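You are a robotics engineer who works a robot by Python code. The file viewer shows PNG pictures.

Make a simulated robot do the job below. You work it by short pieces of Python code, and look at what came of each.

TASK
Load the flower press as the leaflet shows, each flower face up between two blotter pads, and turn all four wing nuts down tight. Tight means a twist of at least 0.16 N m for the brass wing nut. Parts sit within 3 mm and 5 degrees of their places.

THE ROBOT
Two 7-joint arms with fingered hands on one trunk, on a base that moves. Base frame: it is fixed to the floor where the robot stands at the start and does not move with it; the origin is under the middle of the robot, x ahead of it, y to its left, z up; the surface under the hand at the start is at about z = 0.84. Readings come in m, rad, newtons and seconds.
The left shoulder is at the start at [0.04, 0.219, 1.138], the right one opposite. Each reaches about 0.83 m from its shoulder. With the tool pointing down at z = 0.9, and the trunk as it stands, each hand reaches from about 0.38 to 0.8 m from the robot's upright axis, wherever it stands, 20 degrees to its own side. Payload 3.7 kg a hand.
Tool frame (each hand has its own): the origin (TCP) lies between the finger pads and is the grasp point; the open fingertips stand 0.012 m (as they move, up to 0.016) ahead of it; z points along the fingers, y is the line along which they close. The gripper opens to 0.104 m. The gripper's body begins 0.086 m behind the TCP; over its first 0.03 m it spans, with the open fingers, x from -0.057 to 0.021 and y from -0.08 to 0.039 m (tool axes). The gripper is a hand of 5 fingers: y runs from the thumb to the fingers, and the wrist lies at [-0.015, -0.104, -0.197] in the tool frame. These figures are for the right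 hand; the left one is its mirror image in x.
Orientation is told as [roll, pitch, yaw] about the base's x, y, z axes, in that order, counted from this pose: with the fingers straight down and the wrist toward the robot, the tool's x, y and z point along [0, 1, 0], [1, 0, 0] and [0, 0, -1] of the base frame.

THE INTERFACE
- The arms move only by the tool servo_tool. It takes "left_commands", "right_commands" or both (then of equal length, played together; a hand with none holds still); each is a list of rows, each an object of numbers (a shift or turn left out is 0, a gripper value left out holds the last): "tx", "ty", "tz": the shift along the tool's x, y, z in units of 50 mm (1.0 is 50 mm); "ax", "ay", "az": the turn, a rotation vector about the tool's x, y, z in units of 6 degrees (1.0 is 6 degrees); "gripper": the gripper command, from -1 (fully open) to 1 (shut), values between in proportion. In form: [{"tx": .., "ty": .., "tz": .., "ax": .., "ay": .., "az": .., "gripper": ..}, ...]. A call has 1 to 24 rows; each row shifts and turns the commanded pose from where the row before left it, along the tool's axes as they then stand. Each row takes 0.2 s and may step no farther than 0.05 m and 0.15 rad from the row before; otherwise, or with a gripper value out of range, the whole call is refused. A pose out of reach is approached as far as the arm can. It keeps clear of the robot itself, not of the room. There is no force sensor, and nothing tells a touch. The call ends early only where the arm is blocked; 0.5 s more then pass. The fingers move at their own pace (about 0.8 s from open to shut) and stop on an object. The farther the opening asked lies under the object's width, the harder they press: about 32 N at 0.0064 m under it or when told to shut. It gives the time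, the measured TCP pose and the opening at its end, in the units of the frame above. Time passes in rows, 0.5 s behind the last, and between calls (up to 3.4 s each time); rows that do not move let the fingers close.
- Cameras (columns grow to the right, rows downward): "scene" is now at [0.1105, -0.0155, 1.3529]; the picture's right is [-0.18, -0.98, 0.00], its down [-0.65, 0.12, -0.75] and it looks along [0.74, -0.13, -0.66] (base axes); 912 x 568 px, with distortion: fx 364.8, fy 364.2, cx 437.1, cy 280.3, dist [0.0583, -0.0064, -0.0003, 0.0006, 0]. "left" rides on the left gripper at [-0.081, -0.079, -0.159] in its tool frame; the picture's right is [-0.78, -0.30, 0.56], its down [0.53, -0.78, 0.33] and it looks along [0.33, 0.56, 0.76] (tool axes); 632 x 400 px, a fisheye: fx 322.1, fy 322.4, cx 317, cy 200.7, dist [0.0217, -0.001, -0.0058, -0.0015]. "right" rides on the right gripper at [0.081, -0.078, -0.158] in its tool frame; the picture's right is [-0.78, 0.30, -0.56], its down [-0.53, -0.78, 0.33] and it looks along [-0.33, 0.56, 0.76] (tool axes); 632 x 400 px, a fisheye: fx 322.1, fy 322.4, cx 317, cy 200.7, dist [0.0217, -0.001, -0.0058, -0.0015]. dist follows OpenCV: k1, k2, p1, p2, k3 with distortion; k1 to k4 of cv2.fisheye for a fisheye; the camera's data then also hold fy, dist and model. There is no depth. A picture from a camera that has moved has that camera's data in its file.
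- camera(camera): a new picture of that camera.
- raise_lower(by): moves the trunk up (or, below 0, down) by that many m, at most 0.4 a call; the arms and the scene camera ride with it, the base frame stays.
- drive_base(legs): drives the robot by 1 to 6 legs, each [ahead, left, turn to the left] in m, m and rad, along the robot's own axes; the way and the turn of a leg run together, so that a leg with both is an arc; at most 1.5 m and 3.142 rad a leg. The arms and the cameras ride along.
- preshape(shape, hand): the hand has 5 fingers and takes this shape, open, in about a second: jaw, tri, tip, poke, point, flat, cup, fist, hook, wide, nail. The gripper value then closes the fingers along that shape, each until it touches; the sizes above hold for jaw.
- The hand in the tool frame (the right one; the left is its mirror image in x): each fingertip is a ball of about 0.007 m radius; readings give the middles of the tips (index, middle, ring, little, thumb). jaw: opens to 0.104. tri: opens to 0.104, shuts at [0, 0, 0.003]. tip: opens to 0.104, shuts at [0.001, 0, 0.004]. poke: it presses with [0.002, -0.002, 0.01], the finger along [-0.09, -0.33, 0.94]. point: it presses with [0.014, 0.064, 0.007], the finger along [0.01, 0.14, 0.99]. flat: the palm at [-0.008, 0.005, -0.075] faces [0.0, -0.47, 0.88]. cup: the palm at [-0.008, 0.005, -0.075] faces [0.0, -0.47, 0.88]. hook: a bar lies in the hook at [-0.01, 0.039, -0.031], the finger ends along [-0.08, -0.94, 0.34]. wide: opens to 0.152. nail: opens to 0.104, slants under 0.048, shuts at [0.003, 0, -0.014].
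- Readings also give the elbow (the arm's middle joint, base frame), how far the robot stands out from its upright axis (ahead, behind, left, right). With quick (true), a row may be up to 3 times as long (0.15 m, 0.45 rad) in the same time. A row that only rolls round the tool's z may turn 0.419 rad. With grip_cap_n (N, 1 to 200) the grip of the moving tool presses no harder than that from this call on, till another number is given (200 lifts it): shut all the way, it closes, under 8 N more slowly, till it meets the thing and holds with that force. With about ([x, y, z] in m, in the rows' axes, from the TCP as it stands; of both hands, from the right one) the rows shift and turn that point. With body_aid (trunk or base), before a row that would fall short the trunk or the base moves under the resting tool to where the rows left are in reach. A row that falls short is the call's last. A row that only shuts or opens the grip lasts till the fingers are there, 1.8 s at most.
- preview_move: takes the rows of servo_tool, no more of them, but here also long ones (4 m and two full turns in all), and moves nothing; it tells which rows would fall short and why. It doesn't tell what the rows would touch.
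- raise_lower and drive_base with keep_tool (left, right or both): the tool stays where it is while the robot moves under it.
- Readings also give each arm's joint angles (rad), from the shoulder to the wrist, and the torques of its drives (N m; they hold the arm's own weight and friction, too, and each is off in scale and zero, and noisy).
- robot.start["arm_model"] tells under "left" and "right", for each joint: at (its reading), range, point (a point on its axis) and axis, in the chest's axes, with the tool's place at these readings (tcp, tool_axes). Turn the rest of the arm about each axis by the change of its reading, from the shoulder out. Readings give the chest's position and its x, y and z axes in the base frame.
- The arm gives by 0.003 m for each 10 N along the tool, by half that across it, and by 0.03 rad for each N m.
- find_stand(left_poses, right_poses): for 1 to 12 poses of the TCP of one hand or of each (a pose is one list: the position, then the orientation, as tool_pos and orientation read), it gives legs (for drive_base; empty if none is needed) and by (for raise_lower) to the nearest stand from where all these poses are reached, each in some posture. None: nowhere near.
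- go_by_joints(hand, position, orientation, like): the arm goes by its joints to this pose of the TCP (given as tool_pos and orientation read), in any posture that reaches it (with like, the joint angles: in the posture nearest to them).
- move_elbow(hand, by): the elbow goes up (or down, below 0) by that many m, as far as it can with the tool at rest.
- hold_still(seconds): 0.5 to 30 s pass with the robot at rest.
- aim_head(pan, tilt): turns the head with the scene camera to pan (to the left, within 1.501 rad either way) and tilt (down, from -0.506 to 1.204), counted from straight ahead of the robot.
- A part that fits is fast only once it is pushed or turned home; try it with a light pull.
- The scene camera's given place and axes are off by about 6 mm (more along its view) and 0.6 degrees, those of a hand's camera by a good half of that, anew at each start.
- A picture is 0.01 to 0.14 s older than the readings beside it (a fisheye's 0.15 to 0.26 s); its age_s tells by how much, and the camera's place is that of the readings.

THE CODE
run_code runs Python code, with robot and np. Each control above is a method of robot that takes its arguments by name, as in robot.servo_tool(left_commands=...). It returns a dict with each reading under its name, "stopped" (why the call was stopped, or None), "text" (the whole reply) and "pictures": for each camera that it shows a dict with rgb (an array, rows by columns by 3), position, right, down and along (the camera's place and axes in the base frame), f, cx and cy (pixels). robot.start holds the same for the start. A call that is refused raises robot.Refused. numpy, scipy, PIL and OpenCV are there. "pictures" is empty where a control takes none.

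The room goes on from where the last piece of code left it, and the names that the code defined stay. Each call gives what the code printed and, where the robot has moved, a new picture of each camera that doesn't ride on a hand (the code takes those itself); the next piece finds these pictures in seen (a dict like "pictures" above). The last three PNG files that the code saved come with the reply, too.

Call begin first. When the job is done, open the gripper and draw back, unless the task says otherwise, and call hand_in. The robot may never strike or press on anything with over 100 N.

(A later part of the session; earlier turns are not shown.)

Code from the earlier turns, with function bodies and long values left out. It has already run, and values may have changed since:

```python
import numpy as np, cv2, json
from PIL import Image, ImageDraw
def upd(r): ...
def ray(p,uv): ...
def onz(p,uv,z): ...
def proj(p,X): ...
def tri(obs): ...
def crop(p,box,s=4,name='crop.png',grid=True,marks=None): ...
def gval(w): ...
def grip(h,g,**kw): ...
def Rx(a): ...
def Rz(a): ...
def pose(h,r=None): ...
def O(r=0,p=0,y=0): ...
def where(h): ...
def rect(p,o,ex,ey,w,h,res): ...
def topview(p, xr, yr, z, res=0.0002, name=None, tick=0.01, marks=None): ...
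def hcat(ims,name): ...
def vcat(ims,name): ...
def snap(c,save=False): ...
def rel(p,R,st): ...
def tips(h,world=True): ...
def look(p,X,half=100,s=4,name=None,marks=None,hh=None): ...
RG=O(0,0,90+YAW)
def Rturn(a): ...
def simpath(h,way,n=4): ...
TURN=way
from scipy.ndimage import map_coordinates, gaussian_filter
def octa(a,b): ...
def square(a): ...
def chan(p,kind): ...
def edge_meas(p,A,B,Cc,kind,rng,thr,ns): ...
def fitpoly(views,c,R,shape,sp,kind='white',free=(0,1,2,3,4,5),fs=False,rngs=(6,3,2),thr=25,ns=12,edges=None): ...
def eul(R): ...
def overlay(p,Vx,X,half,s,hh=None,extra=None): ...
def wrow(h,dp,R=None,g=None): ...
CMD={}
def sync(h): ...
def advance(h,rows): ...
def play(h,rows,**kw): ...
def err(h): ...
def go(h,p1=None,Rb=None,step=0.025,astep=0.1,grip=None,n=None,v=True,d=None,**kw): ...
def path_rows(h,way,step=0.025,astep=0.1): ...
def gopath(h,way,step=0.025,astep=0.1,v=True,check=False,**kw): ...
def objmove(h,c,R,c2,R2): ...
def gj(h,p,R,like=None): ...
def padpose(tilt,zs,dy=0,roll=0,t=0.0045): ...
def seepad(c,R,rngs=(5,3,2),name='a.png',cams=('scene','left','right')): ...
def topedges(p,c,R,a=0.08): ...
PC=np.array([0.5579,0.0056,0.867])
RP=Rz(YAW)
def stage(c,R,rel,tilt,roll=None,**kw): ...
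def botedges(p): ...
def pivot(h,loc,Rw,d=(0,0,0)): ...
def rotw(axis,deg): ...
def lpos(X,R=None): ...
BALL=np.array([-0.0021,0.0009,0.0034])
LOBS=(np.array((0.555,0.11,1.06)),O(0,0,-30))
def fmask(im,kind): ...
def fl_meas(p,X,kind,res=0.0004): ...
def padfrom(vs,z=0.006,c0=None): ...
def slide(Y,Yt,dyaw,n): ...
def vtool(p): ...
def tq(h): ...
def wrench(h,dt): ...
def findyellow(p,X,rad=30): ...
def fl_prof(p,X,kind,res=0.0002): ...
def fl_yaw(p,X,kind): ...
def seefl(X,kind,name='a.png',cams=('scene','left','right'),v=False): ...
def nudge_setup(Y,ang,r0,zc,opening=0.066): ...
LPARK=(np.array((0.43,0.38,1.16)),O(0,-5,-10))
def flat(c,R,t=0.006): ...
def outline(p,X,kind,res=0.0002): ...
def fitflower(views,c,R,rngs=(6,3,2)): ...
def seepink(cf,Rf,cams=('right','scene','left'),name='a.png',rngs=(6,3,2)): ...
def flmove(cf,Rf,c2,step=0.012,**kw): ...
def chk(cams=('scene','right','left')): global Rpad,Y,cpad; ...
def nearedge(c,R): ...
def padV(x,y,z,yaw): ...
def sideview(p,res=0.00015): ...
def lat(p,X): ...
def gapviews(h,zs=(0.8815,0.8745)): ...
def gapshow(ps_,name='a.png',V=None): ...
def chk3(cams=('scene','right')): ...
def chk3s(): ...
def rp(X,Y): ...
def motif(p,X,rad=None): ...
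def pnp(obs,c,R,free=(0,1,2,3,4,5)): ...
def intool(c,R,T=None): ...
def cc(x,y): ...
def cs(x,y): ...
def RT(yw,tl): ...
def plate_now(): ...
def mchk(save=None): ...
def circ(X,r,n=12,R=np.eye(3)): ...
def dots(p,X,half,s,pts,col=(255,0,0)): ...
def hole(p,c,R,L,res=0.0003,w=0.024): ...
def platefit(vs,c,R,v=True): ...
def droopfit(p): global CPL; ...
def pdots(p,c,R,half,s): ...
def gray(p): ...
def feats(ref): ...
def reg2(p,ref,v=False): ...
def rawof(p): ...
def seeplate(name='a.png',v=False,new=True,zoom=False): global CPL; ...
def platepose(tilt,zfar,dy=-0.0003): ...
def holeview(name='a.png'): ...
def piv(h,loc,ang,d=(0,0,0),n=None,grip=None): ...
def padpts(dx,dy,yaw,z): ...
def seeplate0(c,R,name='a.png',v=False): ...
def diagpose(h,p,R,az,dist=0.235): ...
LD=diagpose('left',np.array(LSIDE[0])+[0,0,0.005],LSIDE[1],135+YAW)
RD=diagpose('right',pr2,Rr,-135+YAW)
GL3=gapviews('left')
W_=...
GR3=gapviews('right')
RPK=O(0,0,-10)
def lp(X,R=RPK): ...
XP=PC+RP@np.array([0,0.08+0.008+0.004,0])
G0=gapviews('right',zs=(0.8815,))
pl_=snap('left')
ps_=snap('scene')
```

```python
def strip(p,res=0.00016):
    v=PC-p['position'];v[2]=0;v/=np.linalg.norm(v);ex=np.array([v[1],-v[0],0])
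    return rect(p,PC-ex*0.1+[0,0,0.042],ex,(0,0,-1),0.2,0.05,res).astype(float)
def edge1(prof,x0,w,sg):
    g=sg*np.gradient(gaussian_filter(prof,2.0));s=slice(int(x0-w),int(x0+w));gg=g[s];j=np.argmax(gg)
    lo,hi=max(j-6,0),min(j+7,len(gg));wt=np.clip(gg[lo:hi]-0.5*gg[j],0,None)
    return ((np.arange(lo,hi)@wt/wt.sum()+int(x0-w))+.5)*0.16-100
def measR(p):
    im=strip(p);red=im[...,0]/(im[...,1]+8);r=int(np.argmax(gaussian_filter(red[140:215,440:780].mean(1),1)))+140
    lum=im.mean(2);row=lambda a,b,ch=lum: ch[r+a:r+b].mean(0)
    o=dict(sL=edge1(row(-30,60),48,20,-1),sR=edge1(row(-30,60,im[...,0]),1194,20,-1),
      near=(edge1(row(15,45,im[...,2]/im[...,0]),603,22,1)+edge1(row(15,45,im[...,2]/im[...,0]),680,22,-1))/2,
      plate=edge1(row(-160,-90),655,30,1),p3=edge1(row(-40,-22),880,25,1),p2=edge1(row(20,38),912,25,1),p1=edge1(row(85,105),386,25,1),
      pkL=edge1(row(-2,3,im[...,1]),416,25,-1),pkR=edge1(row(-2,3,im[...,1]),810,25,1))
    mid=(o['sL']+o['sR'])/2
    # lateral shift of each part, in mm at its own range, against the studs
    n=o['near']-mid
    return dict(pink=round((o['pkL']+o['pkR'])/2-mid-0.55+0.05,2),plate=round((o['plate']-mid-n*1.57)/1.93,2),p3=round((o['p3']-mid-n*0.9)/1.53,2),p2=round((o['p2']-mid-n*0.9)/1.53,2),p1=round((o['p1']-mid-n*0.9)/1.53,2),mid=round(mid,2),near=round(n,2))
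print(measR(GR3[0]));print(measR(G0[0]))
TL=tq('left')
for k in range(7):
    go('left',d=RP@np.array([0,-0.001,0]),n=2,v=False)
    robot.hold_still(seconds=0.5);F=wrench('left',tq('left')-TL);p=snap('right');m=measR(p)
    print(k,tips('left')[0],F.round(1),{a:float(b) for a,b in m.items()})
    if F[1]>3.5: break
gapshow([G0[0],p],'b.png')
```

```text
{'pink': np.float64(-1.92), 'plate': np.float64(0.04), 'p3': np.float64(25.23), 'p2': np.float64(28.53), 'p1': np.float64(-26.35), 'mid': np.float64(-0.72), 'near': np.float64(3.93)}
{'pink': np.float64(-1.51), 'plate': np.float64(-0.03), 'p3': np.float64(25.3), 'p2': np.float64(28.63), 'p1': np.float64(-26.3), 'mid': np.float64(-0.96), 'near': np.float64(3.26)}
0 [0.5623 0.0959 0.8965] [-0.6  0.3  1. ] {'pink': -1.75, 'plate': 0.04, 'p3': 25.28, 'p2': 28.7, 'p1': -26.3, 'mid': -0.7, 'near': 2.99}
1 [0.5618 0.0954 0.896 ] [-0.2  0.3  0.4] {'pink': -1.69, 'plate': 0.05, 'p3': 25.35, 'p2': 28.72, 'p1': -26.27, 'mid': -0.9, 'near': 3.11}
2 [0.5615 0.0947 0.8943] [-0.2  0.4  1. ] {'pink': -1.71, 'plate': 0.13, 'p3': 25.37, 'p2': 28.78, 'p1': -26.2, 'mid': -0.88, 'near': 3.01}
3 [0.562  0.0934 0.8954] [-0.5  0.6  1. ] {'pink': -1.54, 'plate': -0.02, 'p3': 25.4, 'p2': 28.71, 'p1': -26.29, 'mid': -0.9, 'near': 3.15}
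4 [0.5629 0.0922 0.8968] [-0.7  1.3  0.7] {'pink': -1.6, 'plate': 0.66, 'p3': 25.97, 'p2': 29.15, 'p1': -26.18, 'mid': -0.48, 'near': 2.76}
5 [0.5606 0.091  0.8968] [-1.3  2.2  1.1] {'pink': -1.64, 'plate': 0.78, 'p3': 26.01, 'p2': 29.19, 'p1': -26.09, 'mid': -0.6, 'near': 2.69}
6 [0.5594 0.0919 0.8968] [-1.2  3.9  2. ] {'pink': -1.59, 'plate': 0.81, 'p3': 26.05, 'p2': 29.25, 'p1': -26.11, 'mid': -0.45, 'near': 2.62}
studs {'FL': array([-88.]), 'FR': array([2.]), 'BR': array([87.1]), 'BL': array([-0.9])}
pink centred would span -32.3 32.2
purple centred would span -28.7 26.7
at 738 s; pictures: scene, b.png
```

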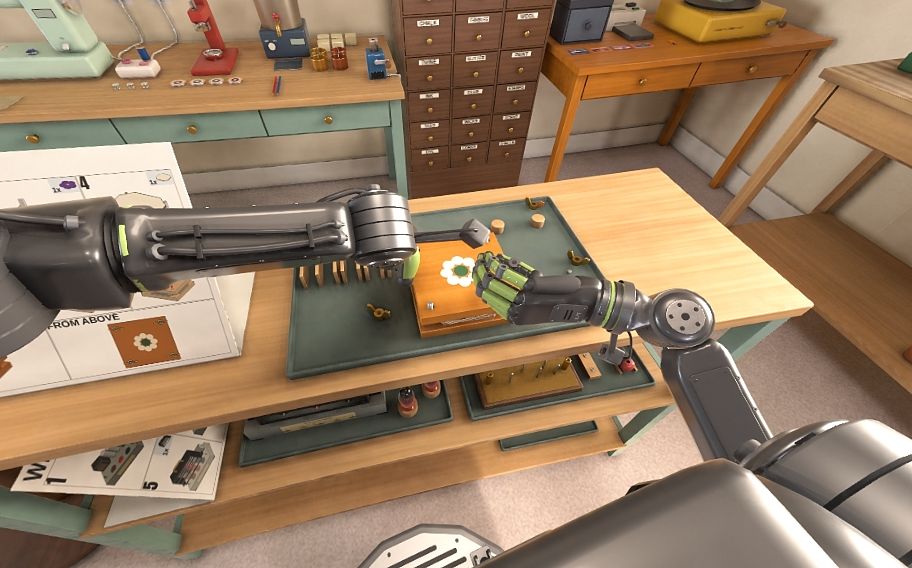

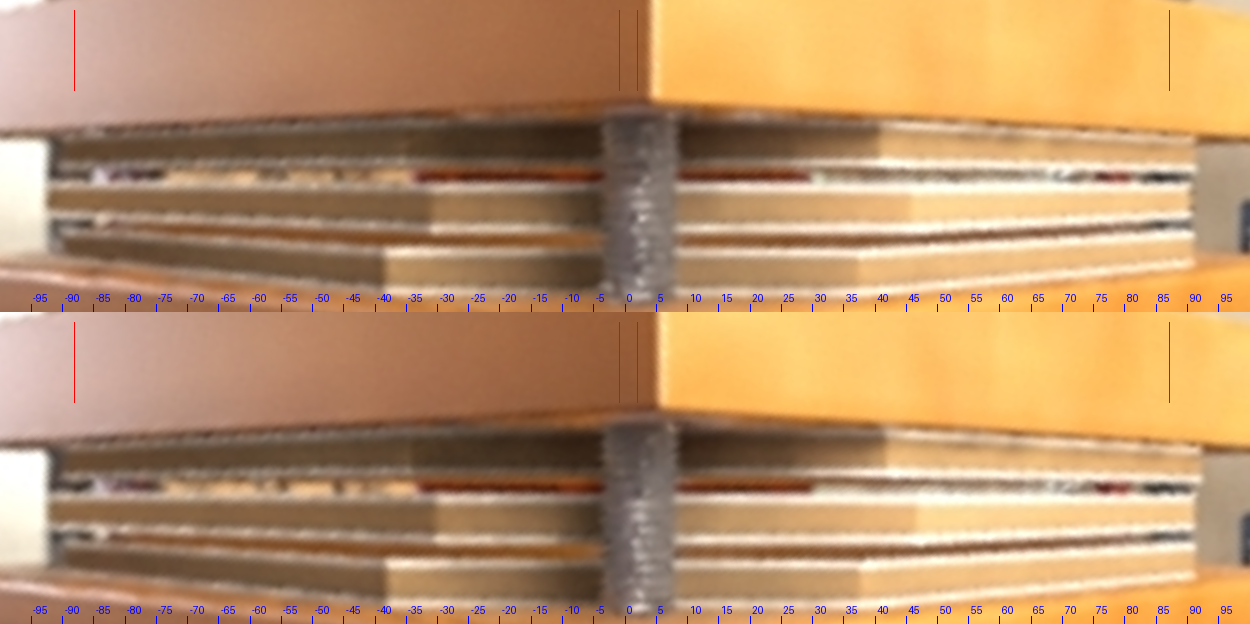

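```python
go('left',d=(0,0.008,0),step=0.003)
robot.hold_still(seconds=0.5);p=snap('right');print(measR(p));GRlast=p
go('left',d=(0,0.005,0.06),step=0.015)
go('right',d=(0.01,-0.005,0.045),step=0.015)
W_=[(RD[0]+[0.07,-0.07,0.11],RD[1]),((0.60,-0.14,1.05),O(0,0,60))]
gopath('right',W_,step=0.035,astep=0.14,check=True);where('right')
robot.hold_still(seconds=0.5)
pl_=snap('left');pr_=snap('right');ps_=snap('scene')
NUT={'A':np.array([0.54,0.145,0.86]),'B':np.array([0.69,0.07,0.86]),'C':np.array([0.565,-0.22,0.86]),'D':np.array([0.748,-0.211,0.86])}
pg=GL3[0]
hcat([crop(pg,(530,320,632,400),7,None),look(pl_,NUT['A'],45,6),look(pr_,NUT['C'],45,6)],'a.png')
hcat([Image.fromarray(pl_['rgb']),Image.fromarray(pr_['rgb'])],'b.png')
```

```text
left cmd [0.5591 0.1008 0.8999] err [ 2.1 -1.7 -2.6] [-0.2  0.   0.3] open 0.0
{'pink': np.float64(-1.56), 'plate': np.float64(0.75), 'p3': np.float64(26.03), 'p2': np.float64(29.15), 'p1': np.float64(-26.1), 'mid': np.float64(-0.43), 'near': np.float64(2.59)}
left cmd [0.5591 0.1058 0.9599] err [ 2.2  0.1 -2.1] [-0.1  0.1  0.2] open 0.0
right cmd [ 0.5131 -0.0304  1.0054] err [4.2 1.6 0.8] [ 0.3  0.5 -0.5] open 0.0218
right cmd [ 0.6  -0.14  1.05] err [0.9 2.  1.1] [ 0.4  0.8 -0.4] open 0.0218
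right [ 0.6009 -0.138   1.0511] [ 0.9  0.1 59.6] open 0.0218 q [1.119, 1.068, -0.503, 1.55, 1.662, -1.669, -0.487]
at 747 s; pictures: scene, a.png, b.png
```

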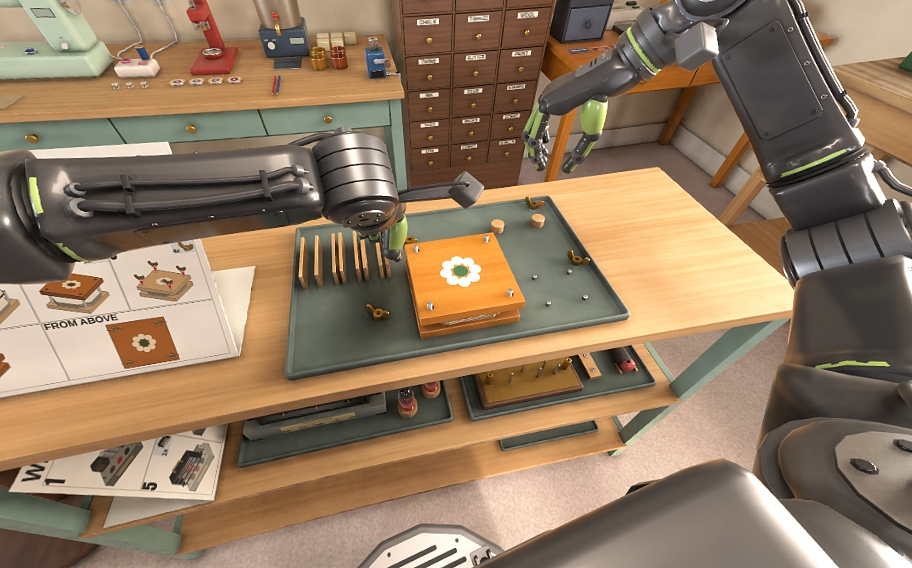

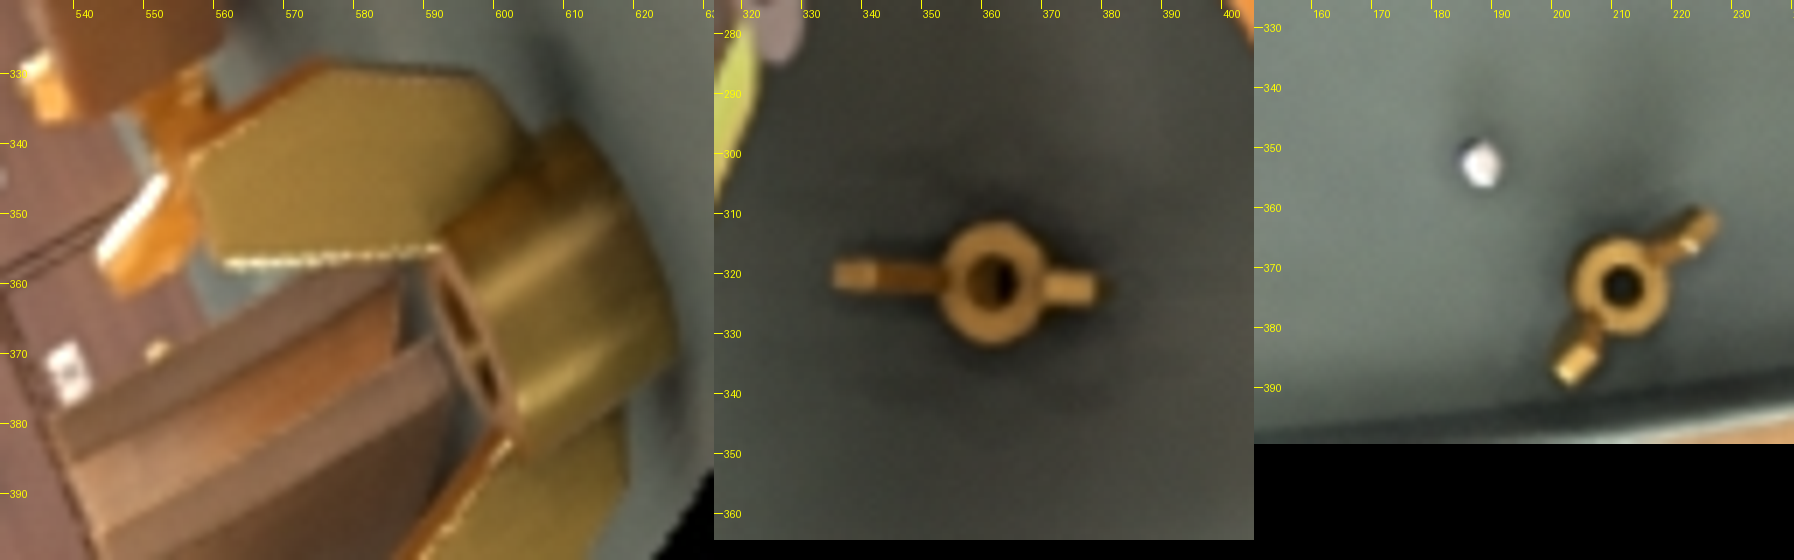

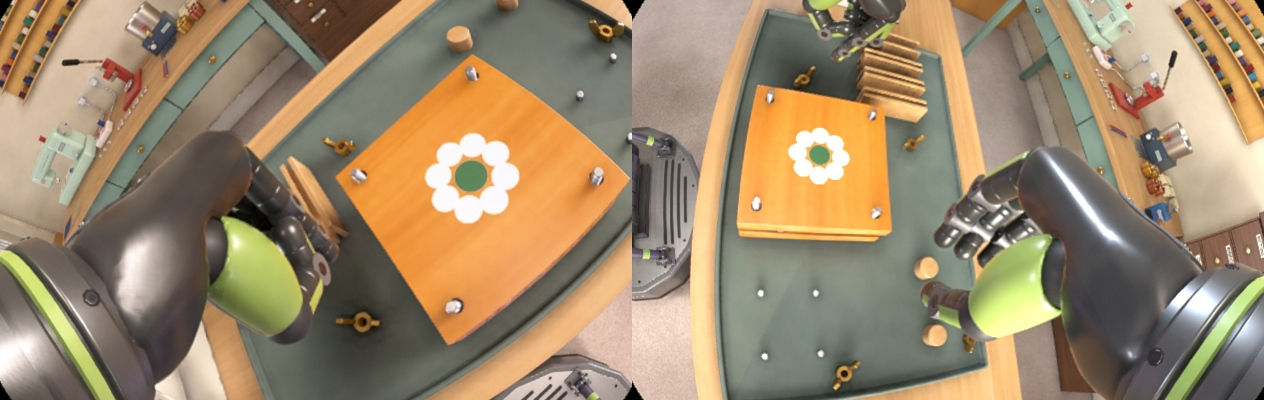

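```python
def c1(x,y): return (x/7+530-.5,y/7+320-.5)
def c2_(x,y): return ((x-714)/6+int(proj(pl_,NUT['A'])[0]-45)-.5,y/6+int(proj(pl_,NUT['A'])[1]-45)-.5)
X,e=tri([(pg,c1(470,342)),(pl_,c2_(992,283))]);print('hub top',X,e)
for z in (0.872,0.876,0.88):
    a=onz(pl_,c2_(856,275),z);b=onz(pl_,c2_(1070,288),z);print(z,a,b,(a+b)/2,np.linalg.norm(a-b),np.degrees(np.arctan2(*(a-b)[[1,0]])))
print('hub dia',np.linalg.norm(onz(pl_,c2_(992,222),X[2])-onz(pl_,c2_(992,345),X[2])),'hole',np.linalg.norm(onz(pl_,c2_(992,256),X[2])-onz(pl_,c2_(992,311),X[2])),'wing t',np.linalg.norm(onz(pl_,c2_(856,260),.876)-onz(pl_,c2_(856,291),.876)))
a=onz(pl_,c2_(856,275),0.876);b=onz(pl_,c2_(1070,288),0.876);w=(b-a)/np.linalg.norm(b-a);nrm=np.cross(w,[0,0,1])
if nrm@(pg['position']-X)<0: nrm=-nrm
for q in [(222,262),(190,165),(330,68),(478,75),(540,150),(440,245)]:
    d=ray(pg,c1(*q))[0];o=pg['position'];Y=o+d*((X+nrm*0.002-o)@nrm/(d@nrm));print(q,round((Y-X)@w*1000,1),round((Y[2]-0.852)*1000,1))
im=rect(pg,X-w*0.03+nrm*0.002+[0,0,0.025],w,(0,0,-1),0.06,0.045,0.0001);Image.fromarray(im).save('a.png')
```

```text
hub top [0.5398 0.1457 0.8577] [array([0. , 0.6]), array([ 0.3, -0.1])]
0.872 [0.5485 0.1575 0.872 ] [0.529 0.131 0.872] [0.5388 0.1443 0.872 ] 0.032847918665044884 53.633726567914195
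0.876 [0.5472 0.1556 0.876 ] [0.528  0.1296 0.876 ] [0.5376 0.1426 0.876 ] 0.03230518008564484 53.63372656791431
0.88 [0.5459 0.1537 0.88  ] [0.527  0.1281 0.88  ] [0.5364 0.1409 0.88  ] 0.03176244150624486 53.633726567914266
hub dia 0.017911790880890344 hole 0.008007454436302885 wing t 0.0043588888087175495
(222, 262) 14.0 17.2
(190, 165) 20.1 16.7
(330, 68) 20.6 7.5
(478, 75) 15.3 -0.0
(540, 150) 9.1 -1.8
(440, 245) 7.7 5.6
at 747 s; pictures: a.png
```

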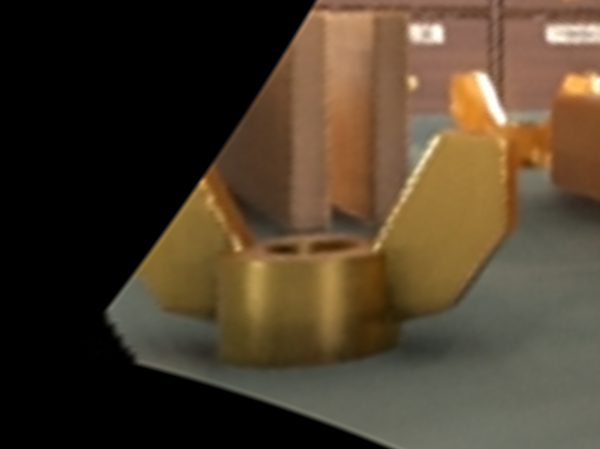

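```python
src='''
from scipy.optimize import minimize
WING=np.array([(7.7,10),(14,21.5),(20.2,21.2),(20.6,11.8),(15.3,4.3),(8.5,2.5)])*1e-3
def nutparts():
    th=np.linspace(0,2*np.pi,20,endpoint=False);hub=np.r_[np.c_[0.009*np.cos(th),0.009*np.sin(th),0*th],np.c_[0.009*np.cos(th),0.009*np.sin(th),0*th+0.01]]
    return [hub]+[np.array([(s*r,t,z) for r,z in WING for t in(-0.0021,0.0021)]) for s in(1,-1)]
NP=nutparts()
def nutmask(p,X,R,x0,y0,n,ss=6):
    M=np.zeros((n*ss,n*ss),np.uint8)
    for V in NP:
        u=(proj(p,X+V@R.T)-[x0,y0]+.5)*ss-.5
        cv2.fillConvexPoly(M,cv2.convexHull(np.round(u*16).astype(np.int32)),255,cv2.LINE_AA,4)
    return cv2.GaussianBlur(cv2.resize(M,(n,n),interpolation=cv2.INTER_AREA).astype(np.float32)/255,(0,0),0.7)
def nutfit(vs,X,yaw=None,freez=False):
    D=[];X=np.array(X,float)
    for p in vs:
        u=proj(p,X+[0,0,0.01]);h=int(0.036*p['f']/np.linalg.norm(X-p['position']));x0,y0=int(u[0]-h),int(u[1]-h)
        im=cv2.copyMakeBorder(p['rgb'],100,100,100,100,cv2.BORDER_CONSTANT)[y0+100:y0+100+2*h,x0+100:x0+100+2*h].astype(float)
        m=np.clip(((im[...,0]-im[...,2])/(im.mean(2)+25)-0.05)/0.4,0,1);D.append((p,x0,y0,2*h,m,im.sum(2)>0))
    def cost(x):
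        Y=X+[x[0]*1e-3,x[1]*1e-3,x[3]*1e-3 if freez else 0]
        return sum((((nutmask(p,Y,Rz(x[2]*3),x0,y0,n)-m)*ok)**2).sum()/n for p,x0,y0,n,m,ok in D)
    st=[np.array([dx,dy,a/3,0]) for a in (range(0,180,20) if yaw is None else [yaw]) for dx in(-4,0,4) for dy in(-4,0,4)]
    x=min(st,key=cost);k=4 if freez else 3
    s=minimize(cost,x[:k],method='Nelder-Mead',options=dict(initial_simplex=x[:k]+np.r_[np.zeros((1,k)),np.eye(k)*2],xatol=0.03,fatol=1e-4));x=s.x
    return X+[x[0]*1e-3,x[1]*1e-3,x[3]*1e-3 if freez else 0],float(x[2]*3)
def nutpts(X,R):
    P=[circ(X+R@[0,0,0.01],0.009,12,R),circ(X+R@[0,0,0.01],0.004,8,R)]+[X+np.array([(s*r,0,z) for r,z in WING[1:5]])@R.T for s in(1,-1)]
    return np.concatenate(P)
def nutshow(p,X,R,size=330,w=0.034):
    h=max(8,int(w*p['f']/np.linalg.norm(X-p['position'])));return dots(p,X+[0,0,0.01],h,size/2/h,nutpts(X,R),(0,255,255))
'''
exec(src);open('lib.py','a').write(src)
vA=[pl_,pr_,ps_]
go('right',(0.66,-0.15,1.0),O(0,0,30),step=0.03)
robot.hold_still(seconds=0.5);pr2_=snap('right')
NY={};ims=[]
for k,vs in (('A',[pl_,ps_]),('B',[pr_,pl_]),('C',[pr_,ps_,pr2_]),('D',[ps_,pr2_])):
    X,yw=nutfit(vs,np.r_[NUT[k][:2],0.848],freez=(k=='C'));NUT[k]=X;NY[k]=yw;print(k,X,round(yw,1));ims+=[nutshow(p,X,Rz(yw)) for p in vs]
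vcat([hcat(ims[:5],None),hcat(ims[5:]+[Image.fromarray(pr2_['rgb']).resize((520,330))],None)],'a.png')
```

```text
right cmd [ 0.66 -0.15  1.  ] err [-0.5  3.4  1.3] [-0.   0.5 -0.5] open 0.0218
A [0.5404 0.1462 0.848 ] 52.2
B [0.7033 0.0673 0.848 ] 33.4
C [ 0.5812 -0.2251  0.8509] 39.6
D [ 0.771  -0.2077  0.848 ] 18.4
at 749 s; pictures: scene, a.png
```

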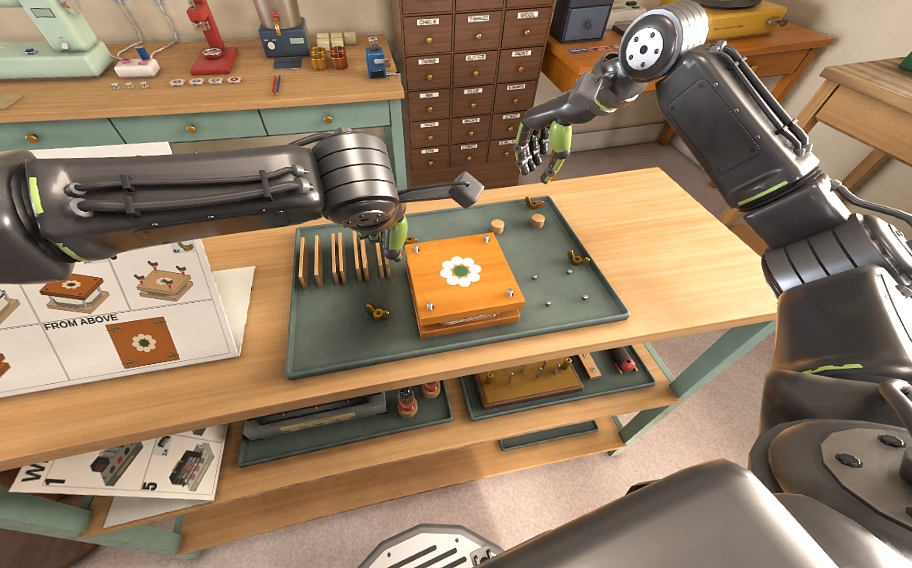

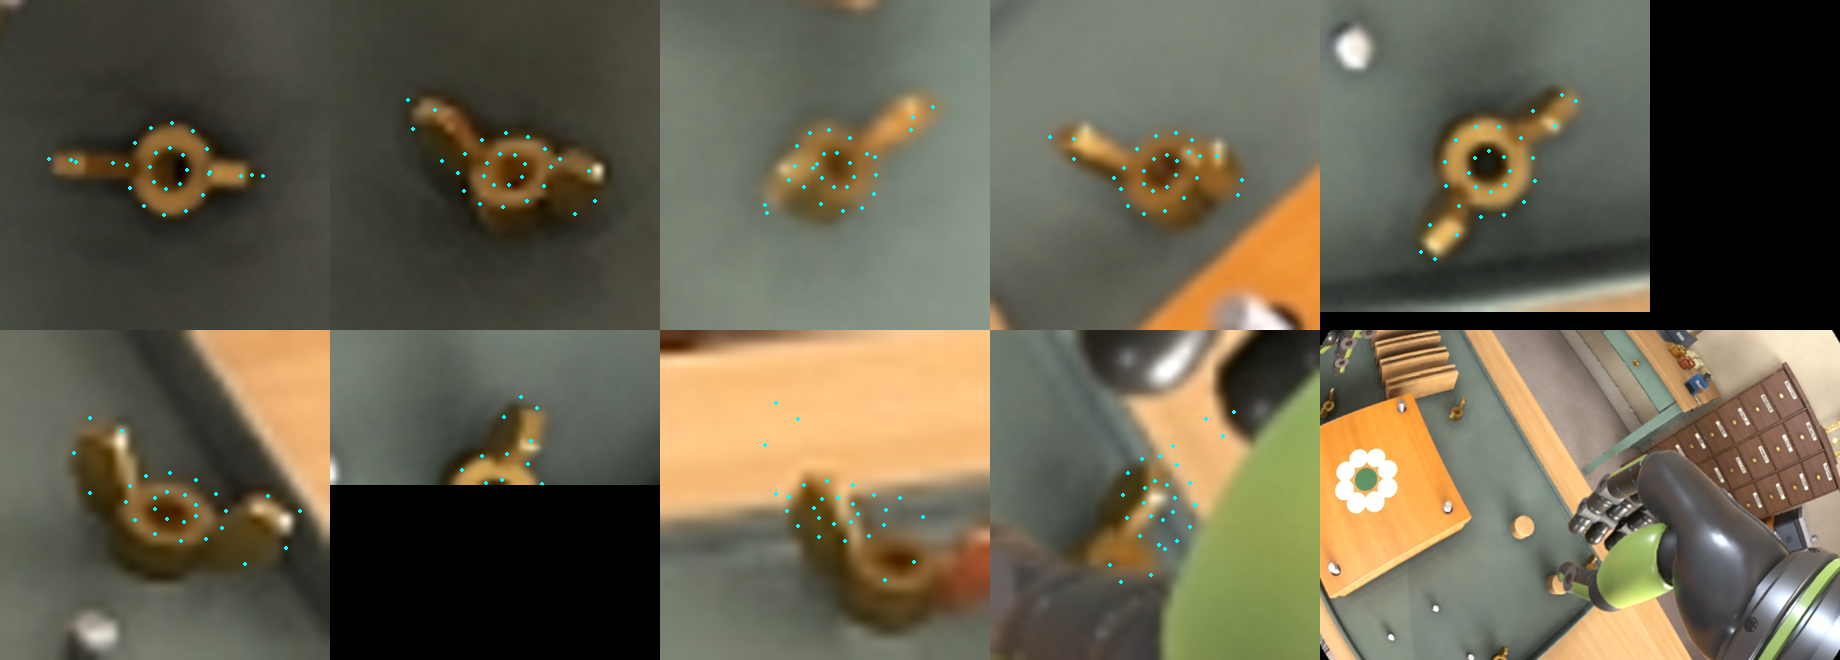

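```python
WING=WING*0.955;
def nutparts(r=0.0086,hh=0.0098):
    th=np.linspace(0,2*np.pi,20,endpoint=False);hub=np.r_[np.c_[r*np.cos(th),r*np.sin(th),0*th],np.c_[r*np.cos(th),r*np.sin(th),0*th+hh]]
    return [hub]+[np.array([(s*r_,t,z) for r_,z in WING for t in(-0.002,0.002)]) for s in(1,-1)]
NP=nutparts()
upd(robot.preshape(shape='tri',hand='right'))
grip('right',gval(0.024));print(tips('right',False))
go('right',(0.67,-0.27,0.99),O(0,0,45),step=0.03)
robot.hold_still(seconds=0.5);pC=snap('right');print(pC['position'])
go('right',(0.75,-0.25,0.99),O(0,0,45),step=0.03)
robot.hold_still(seconds=0.5);pD=snap('right');print(pD['position']);where('right')
vcat([hcat([topview(pC,(0.53,0.64),(-0.28,-0.17),0.85,0.0002),topview(pD,(0.69,0.80),(-0.27,-0.16),0.85,0.0002)],None),hcat([Image.fromarray(pC['rgb']),Image.fromarray(pD['rgb'])],None)],'a.png')
```

```text
right open 0.0234
[[ 0.0076  0.0192  0.0038]
 [-0.0087  0.0193  0.0048]
 [-0.0254 -0.0065 -0.0552]
 [-0.0365 -0.0071 -0.0623]
 [-0.0006 -0.0192  0.0025]]
right cmd [ 0.67 -0.27  0.99] err [-0.1  1.2  1. ] [ 0.5  0.7 -0.5] open 0.0251
[ 0.5596 -0.2632  1.1507]
right cmd [ 0.75 -0.25  0.99] err [0.9 1.9 1.4] [ 0.2  0.7 -0.5] open 0.0251
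[ 0.6415 -0.2425  1.1508]
right [ 0.7509 -0.2481  0.9914] [ 0.6  0.3 44.5] open 0.0251 q [1.506, 0.716, -0.641, 0.384, 1.276, -1.515, -1.047]
at 756 s; pictures: scene, a.png
```

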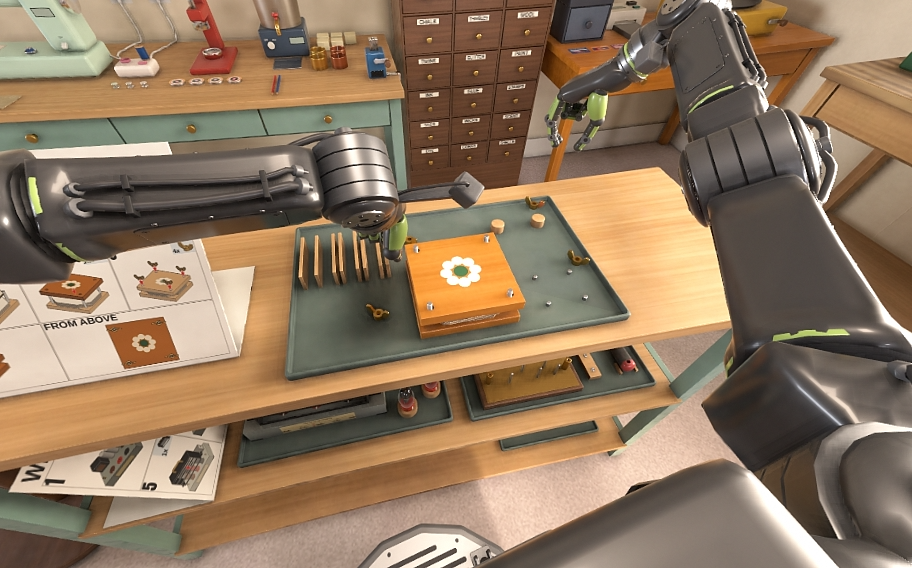

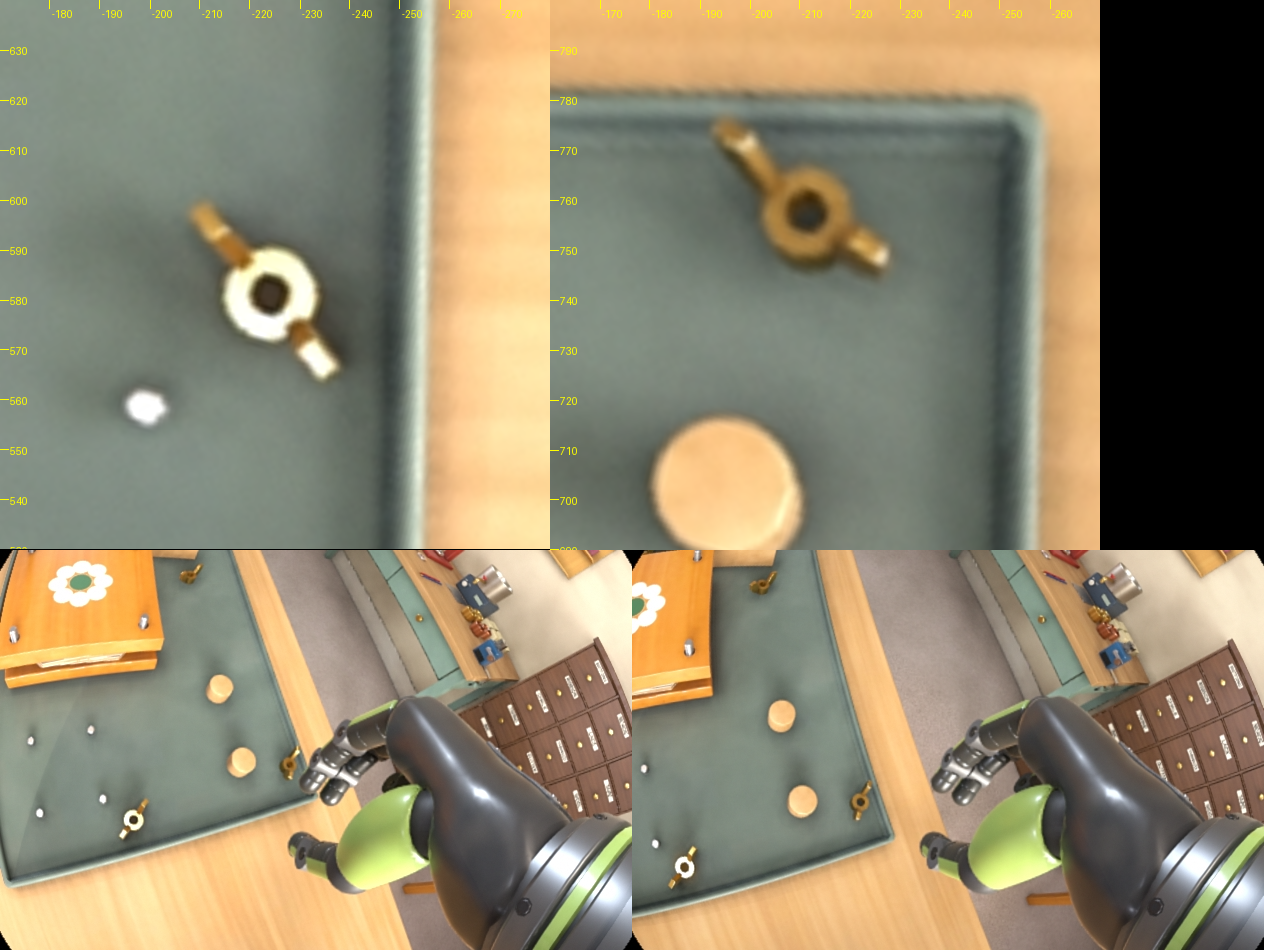

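```python
NUT['C'],NY['C']=nutfit([pC,pD],np.r_[0.5805,-0.225,0.849],37,freez=True);print(NUT['C'],NY['C'])
NUT['D']=np.array([0.754,-0.2123,0.849]);NY['D']=47
go('left',(0.545,0.14,1.0),O(0,0,-37.8),step=0.025)
upd(robot.preshape(shape='tri',hand='left'))
grip('left',gval(0.028));print(tips('left',False))
# right camera as a low oblique observer from the right
Rw=O(0,0,75)@Rx(-0)
gopath('right',[((0.66,-0.17,1.02),O(0,0,60)),((0.56,-0.10,1.0),O(0,0,70))],step=0.035,check=True)
go('left',(NUT['A'][0],NUT['A'][1],0.905),step=0.02)
robot.hold_still(seconds=0.5);pl_=snap('left');pr_=snap('right');ps_=snap('scene')
X,yw=nutfit([pl_],np.r_[NUT['A'][:2],0.849],52);print(X,yw)
print(nutfit([pl_,pr_],np.r_[NUT['A'][:2],0.849],52,freez=True))
vcat([hcat([nutshow(p,X,Rz(yw),420,0.05) for p in (pl_,pr_,ps_)],None),hcat([Image.fromarray(pl_['rgb']),Image.fromarray(pr_['rgb'])],None)],'a.png')
```

```text
[ 0.5824 -0.2236  0.8484] 40.242316668275365
left cmd [0.545 0.14  1.   ] err [ 2.7  0.1 -2.1] [-0.4 -0.  -0.1] open 0.0
left open 0.0267
[[-0.0072  0.0191  0.0031]
 [ 0.0086  0.0199  0.0034]
 [ 0.0249 -0.0067 -0.0551]
 [ 0.0361 -0.0079 -0.062 ]
 [-0.0001 -0.0212  0.0037]]
right cmd [ 0.56 -0.1   1.  ] err [-1.4  2.  -0.3] [ 0.1  0.7 -0.5] open 0.0251
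left cmd [0.5404 0.1462 0.905 ] err [ 2.  -1.6 -1.2] [-0.4  0.1  0. ] open 0.0262
[0.5404 0.1454 0.849 ] 52.787912290918996
(array([0.5393, 0.1453, 0.851 ]), 52.86362478650299)
at 765 s; pictures: scene, a.png
```

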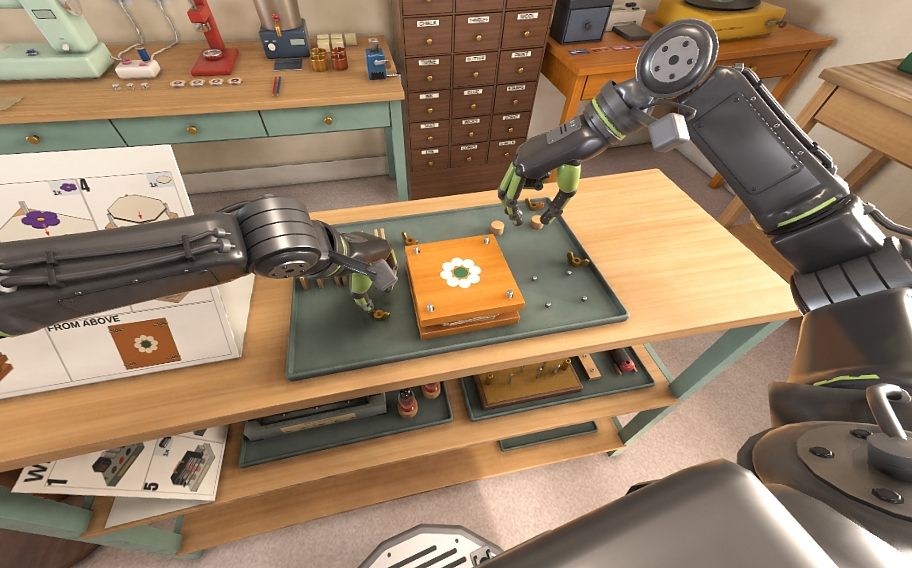

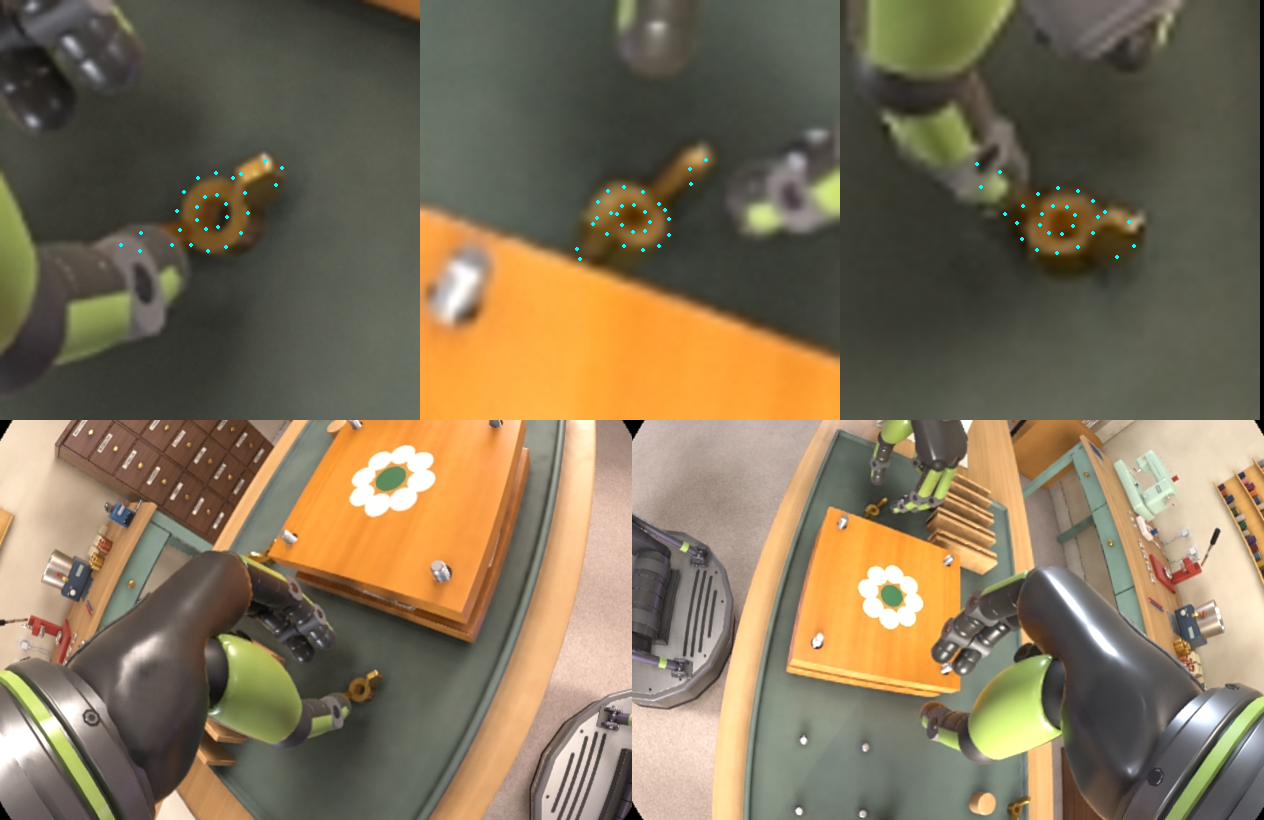

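```python
def intoolX(h,X,T=None):
    pt,Rt=T or pose(h);return (Rt.T@(np.array(X)-pt)*1000).round(1)
grip('left',gval(0.024))
Rg=O(0,0,-37.2);bias=np.array([0.0018,-0.0005,0])
tgt=np.r_[X[:2],0.875]-Rg@np.array([0.0007,0.0012,0])-bias
go('left',tgt,Rg,step=0.008)
robot.hold_still(seconds=0.5);pl_=snap('left');X2,yw=nutfit([pl_],X,52.8);print(X2,yw,intoolX('left',X2))
TL=tq('left')
for z in (0.867,0.864,0.862):
    go('left',np.r_[tgt[:2],z],step=0.003,v=False);print(pose('left')[0],wrench('left',tq('left')-TL).round(1))
robot.hold_still(seconds=0.5);pl_=snap('left');pr_=snap('right');ps_=snap('scene');X2,yw=nutfit([pl_],X,52.8);print(X2,yw,intoolX('left',X2))
vcat([hcat([nutshow(p,X2,Rz(yw),520,0.05) for p in (pl_,pr_,ps_)],None),hcat([Image.fromarray(pl_['rgb']),Image.fromarray(pr_['rgb'])],None)],'a.png')
```

```text
left open 0.0241
left cmd [0.5372 0.146  0.875 ] err [ 0.8 -3.1 -1.5] [-0.3  0.1 -0. ] open 0.0241
[0.5392 0.1457 0.849 ] 55.318655082901834 [ 3.1 -0.7 24.5]
[0.5379 0.1446 0.866 ] [ 0.4  0.  -0.6]
[0.5392 0.1426 0.862 ] [-0.1  0.7  0.3]
[0.538  0.1454 0.8618] [-0.2  0.4  0. ]
[0.5398 0.1463 0.849 ] 56.5421294225924 [ 1.8  0.9 12.8]
at 770 s; pictures: scene, a.png
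```

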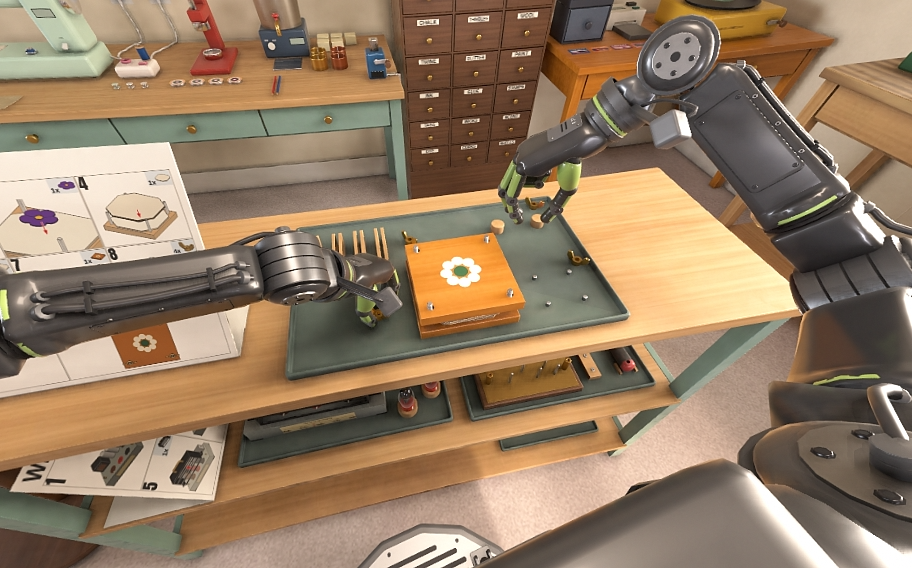

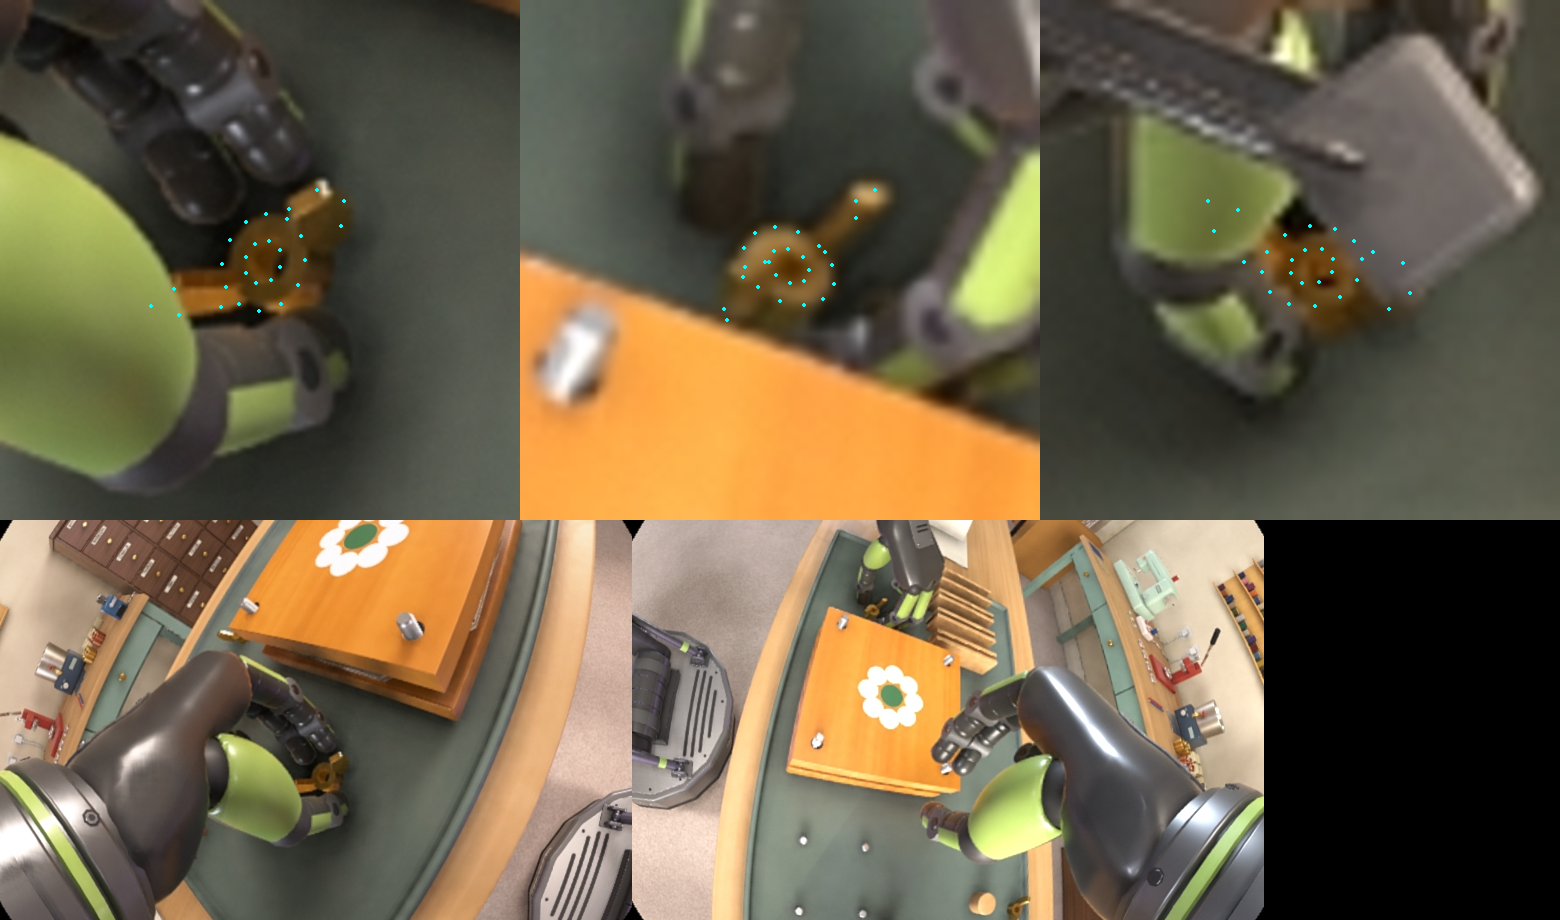

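```python
TL=tq('left')
for k in range(5):
    go('left',d=(0,0,-0.001),n=1,v=False);F=wrench('left',tq('left')-TL);print(CMD['left'][0][2].round(4),pose('left')[0],F.round(1))
    if F[2]>2.2: break
```

```text
0.861 [0.538  0.1435 0.8598] [-0.6  0.1  2.7]
at 771 s; pictures: scene
```

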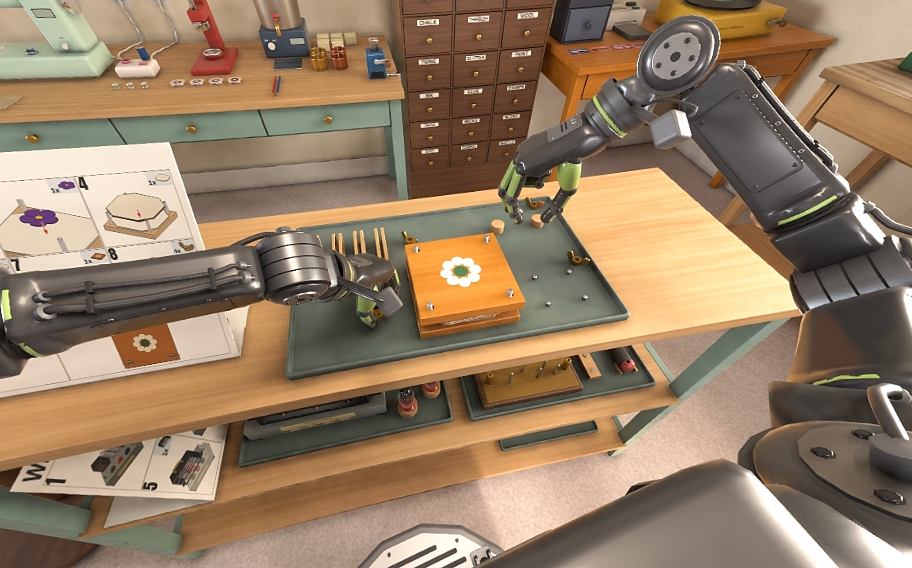

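```python
print(wrench('left',tq('left')-TL).round(1))
go('left',d=(0.0006,0.0008,0.0008),n=1)
grip('left',1,grip_cap_n=7)
robot.hold_still(seconds=0.5);pl_=snap('left');pr_=snap('right');print(tips('left',False))
X2,yw=nutfit([pl_],X,52.8);print(X2,yw,intoolX('left',X2))
hcat([nutshow(p,X2,Rz(yw),700,0.04) for p in (pl_,pr_)],'a.png')
```

```text
[-0.6  0.1  2.7]
left cmd [0.5378 0.1468 0.8618] err [ 0.5 -1.4 -2.5] [-0.3  0.2 -0.1] open 0.0246
left open 0.0091
[[-0.0081  0.0105  0.0034]
 [ 0.0084  0.0101  0.0044]
 [ 0.0246 -0.0071 -0.0573]
 [ 0.0361 -0.0075 -0.0629]
 [-0.0002 -0.015   0.0033]]
[0.5413 0.1452 0.849 ] 52.61711741499276 [ 1.3  2.3 11.4]
at 773 s; pictures: scene, a.png
```

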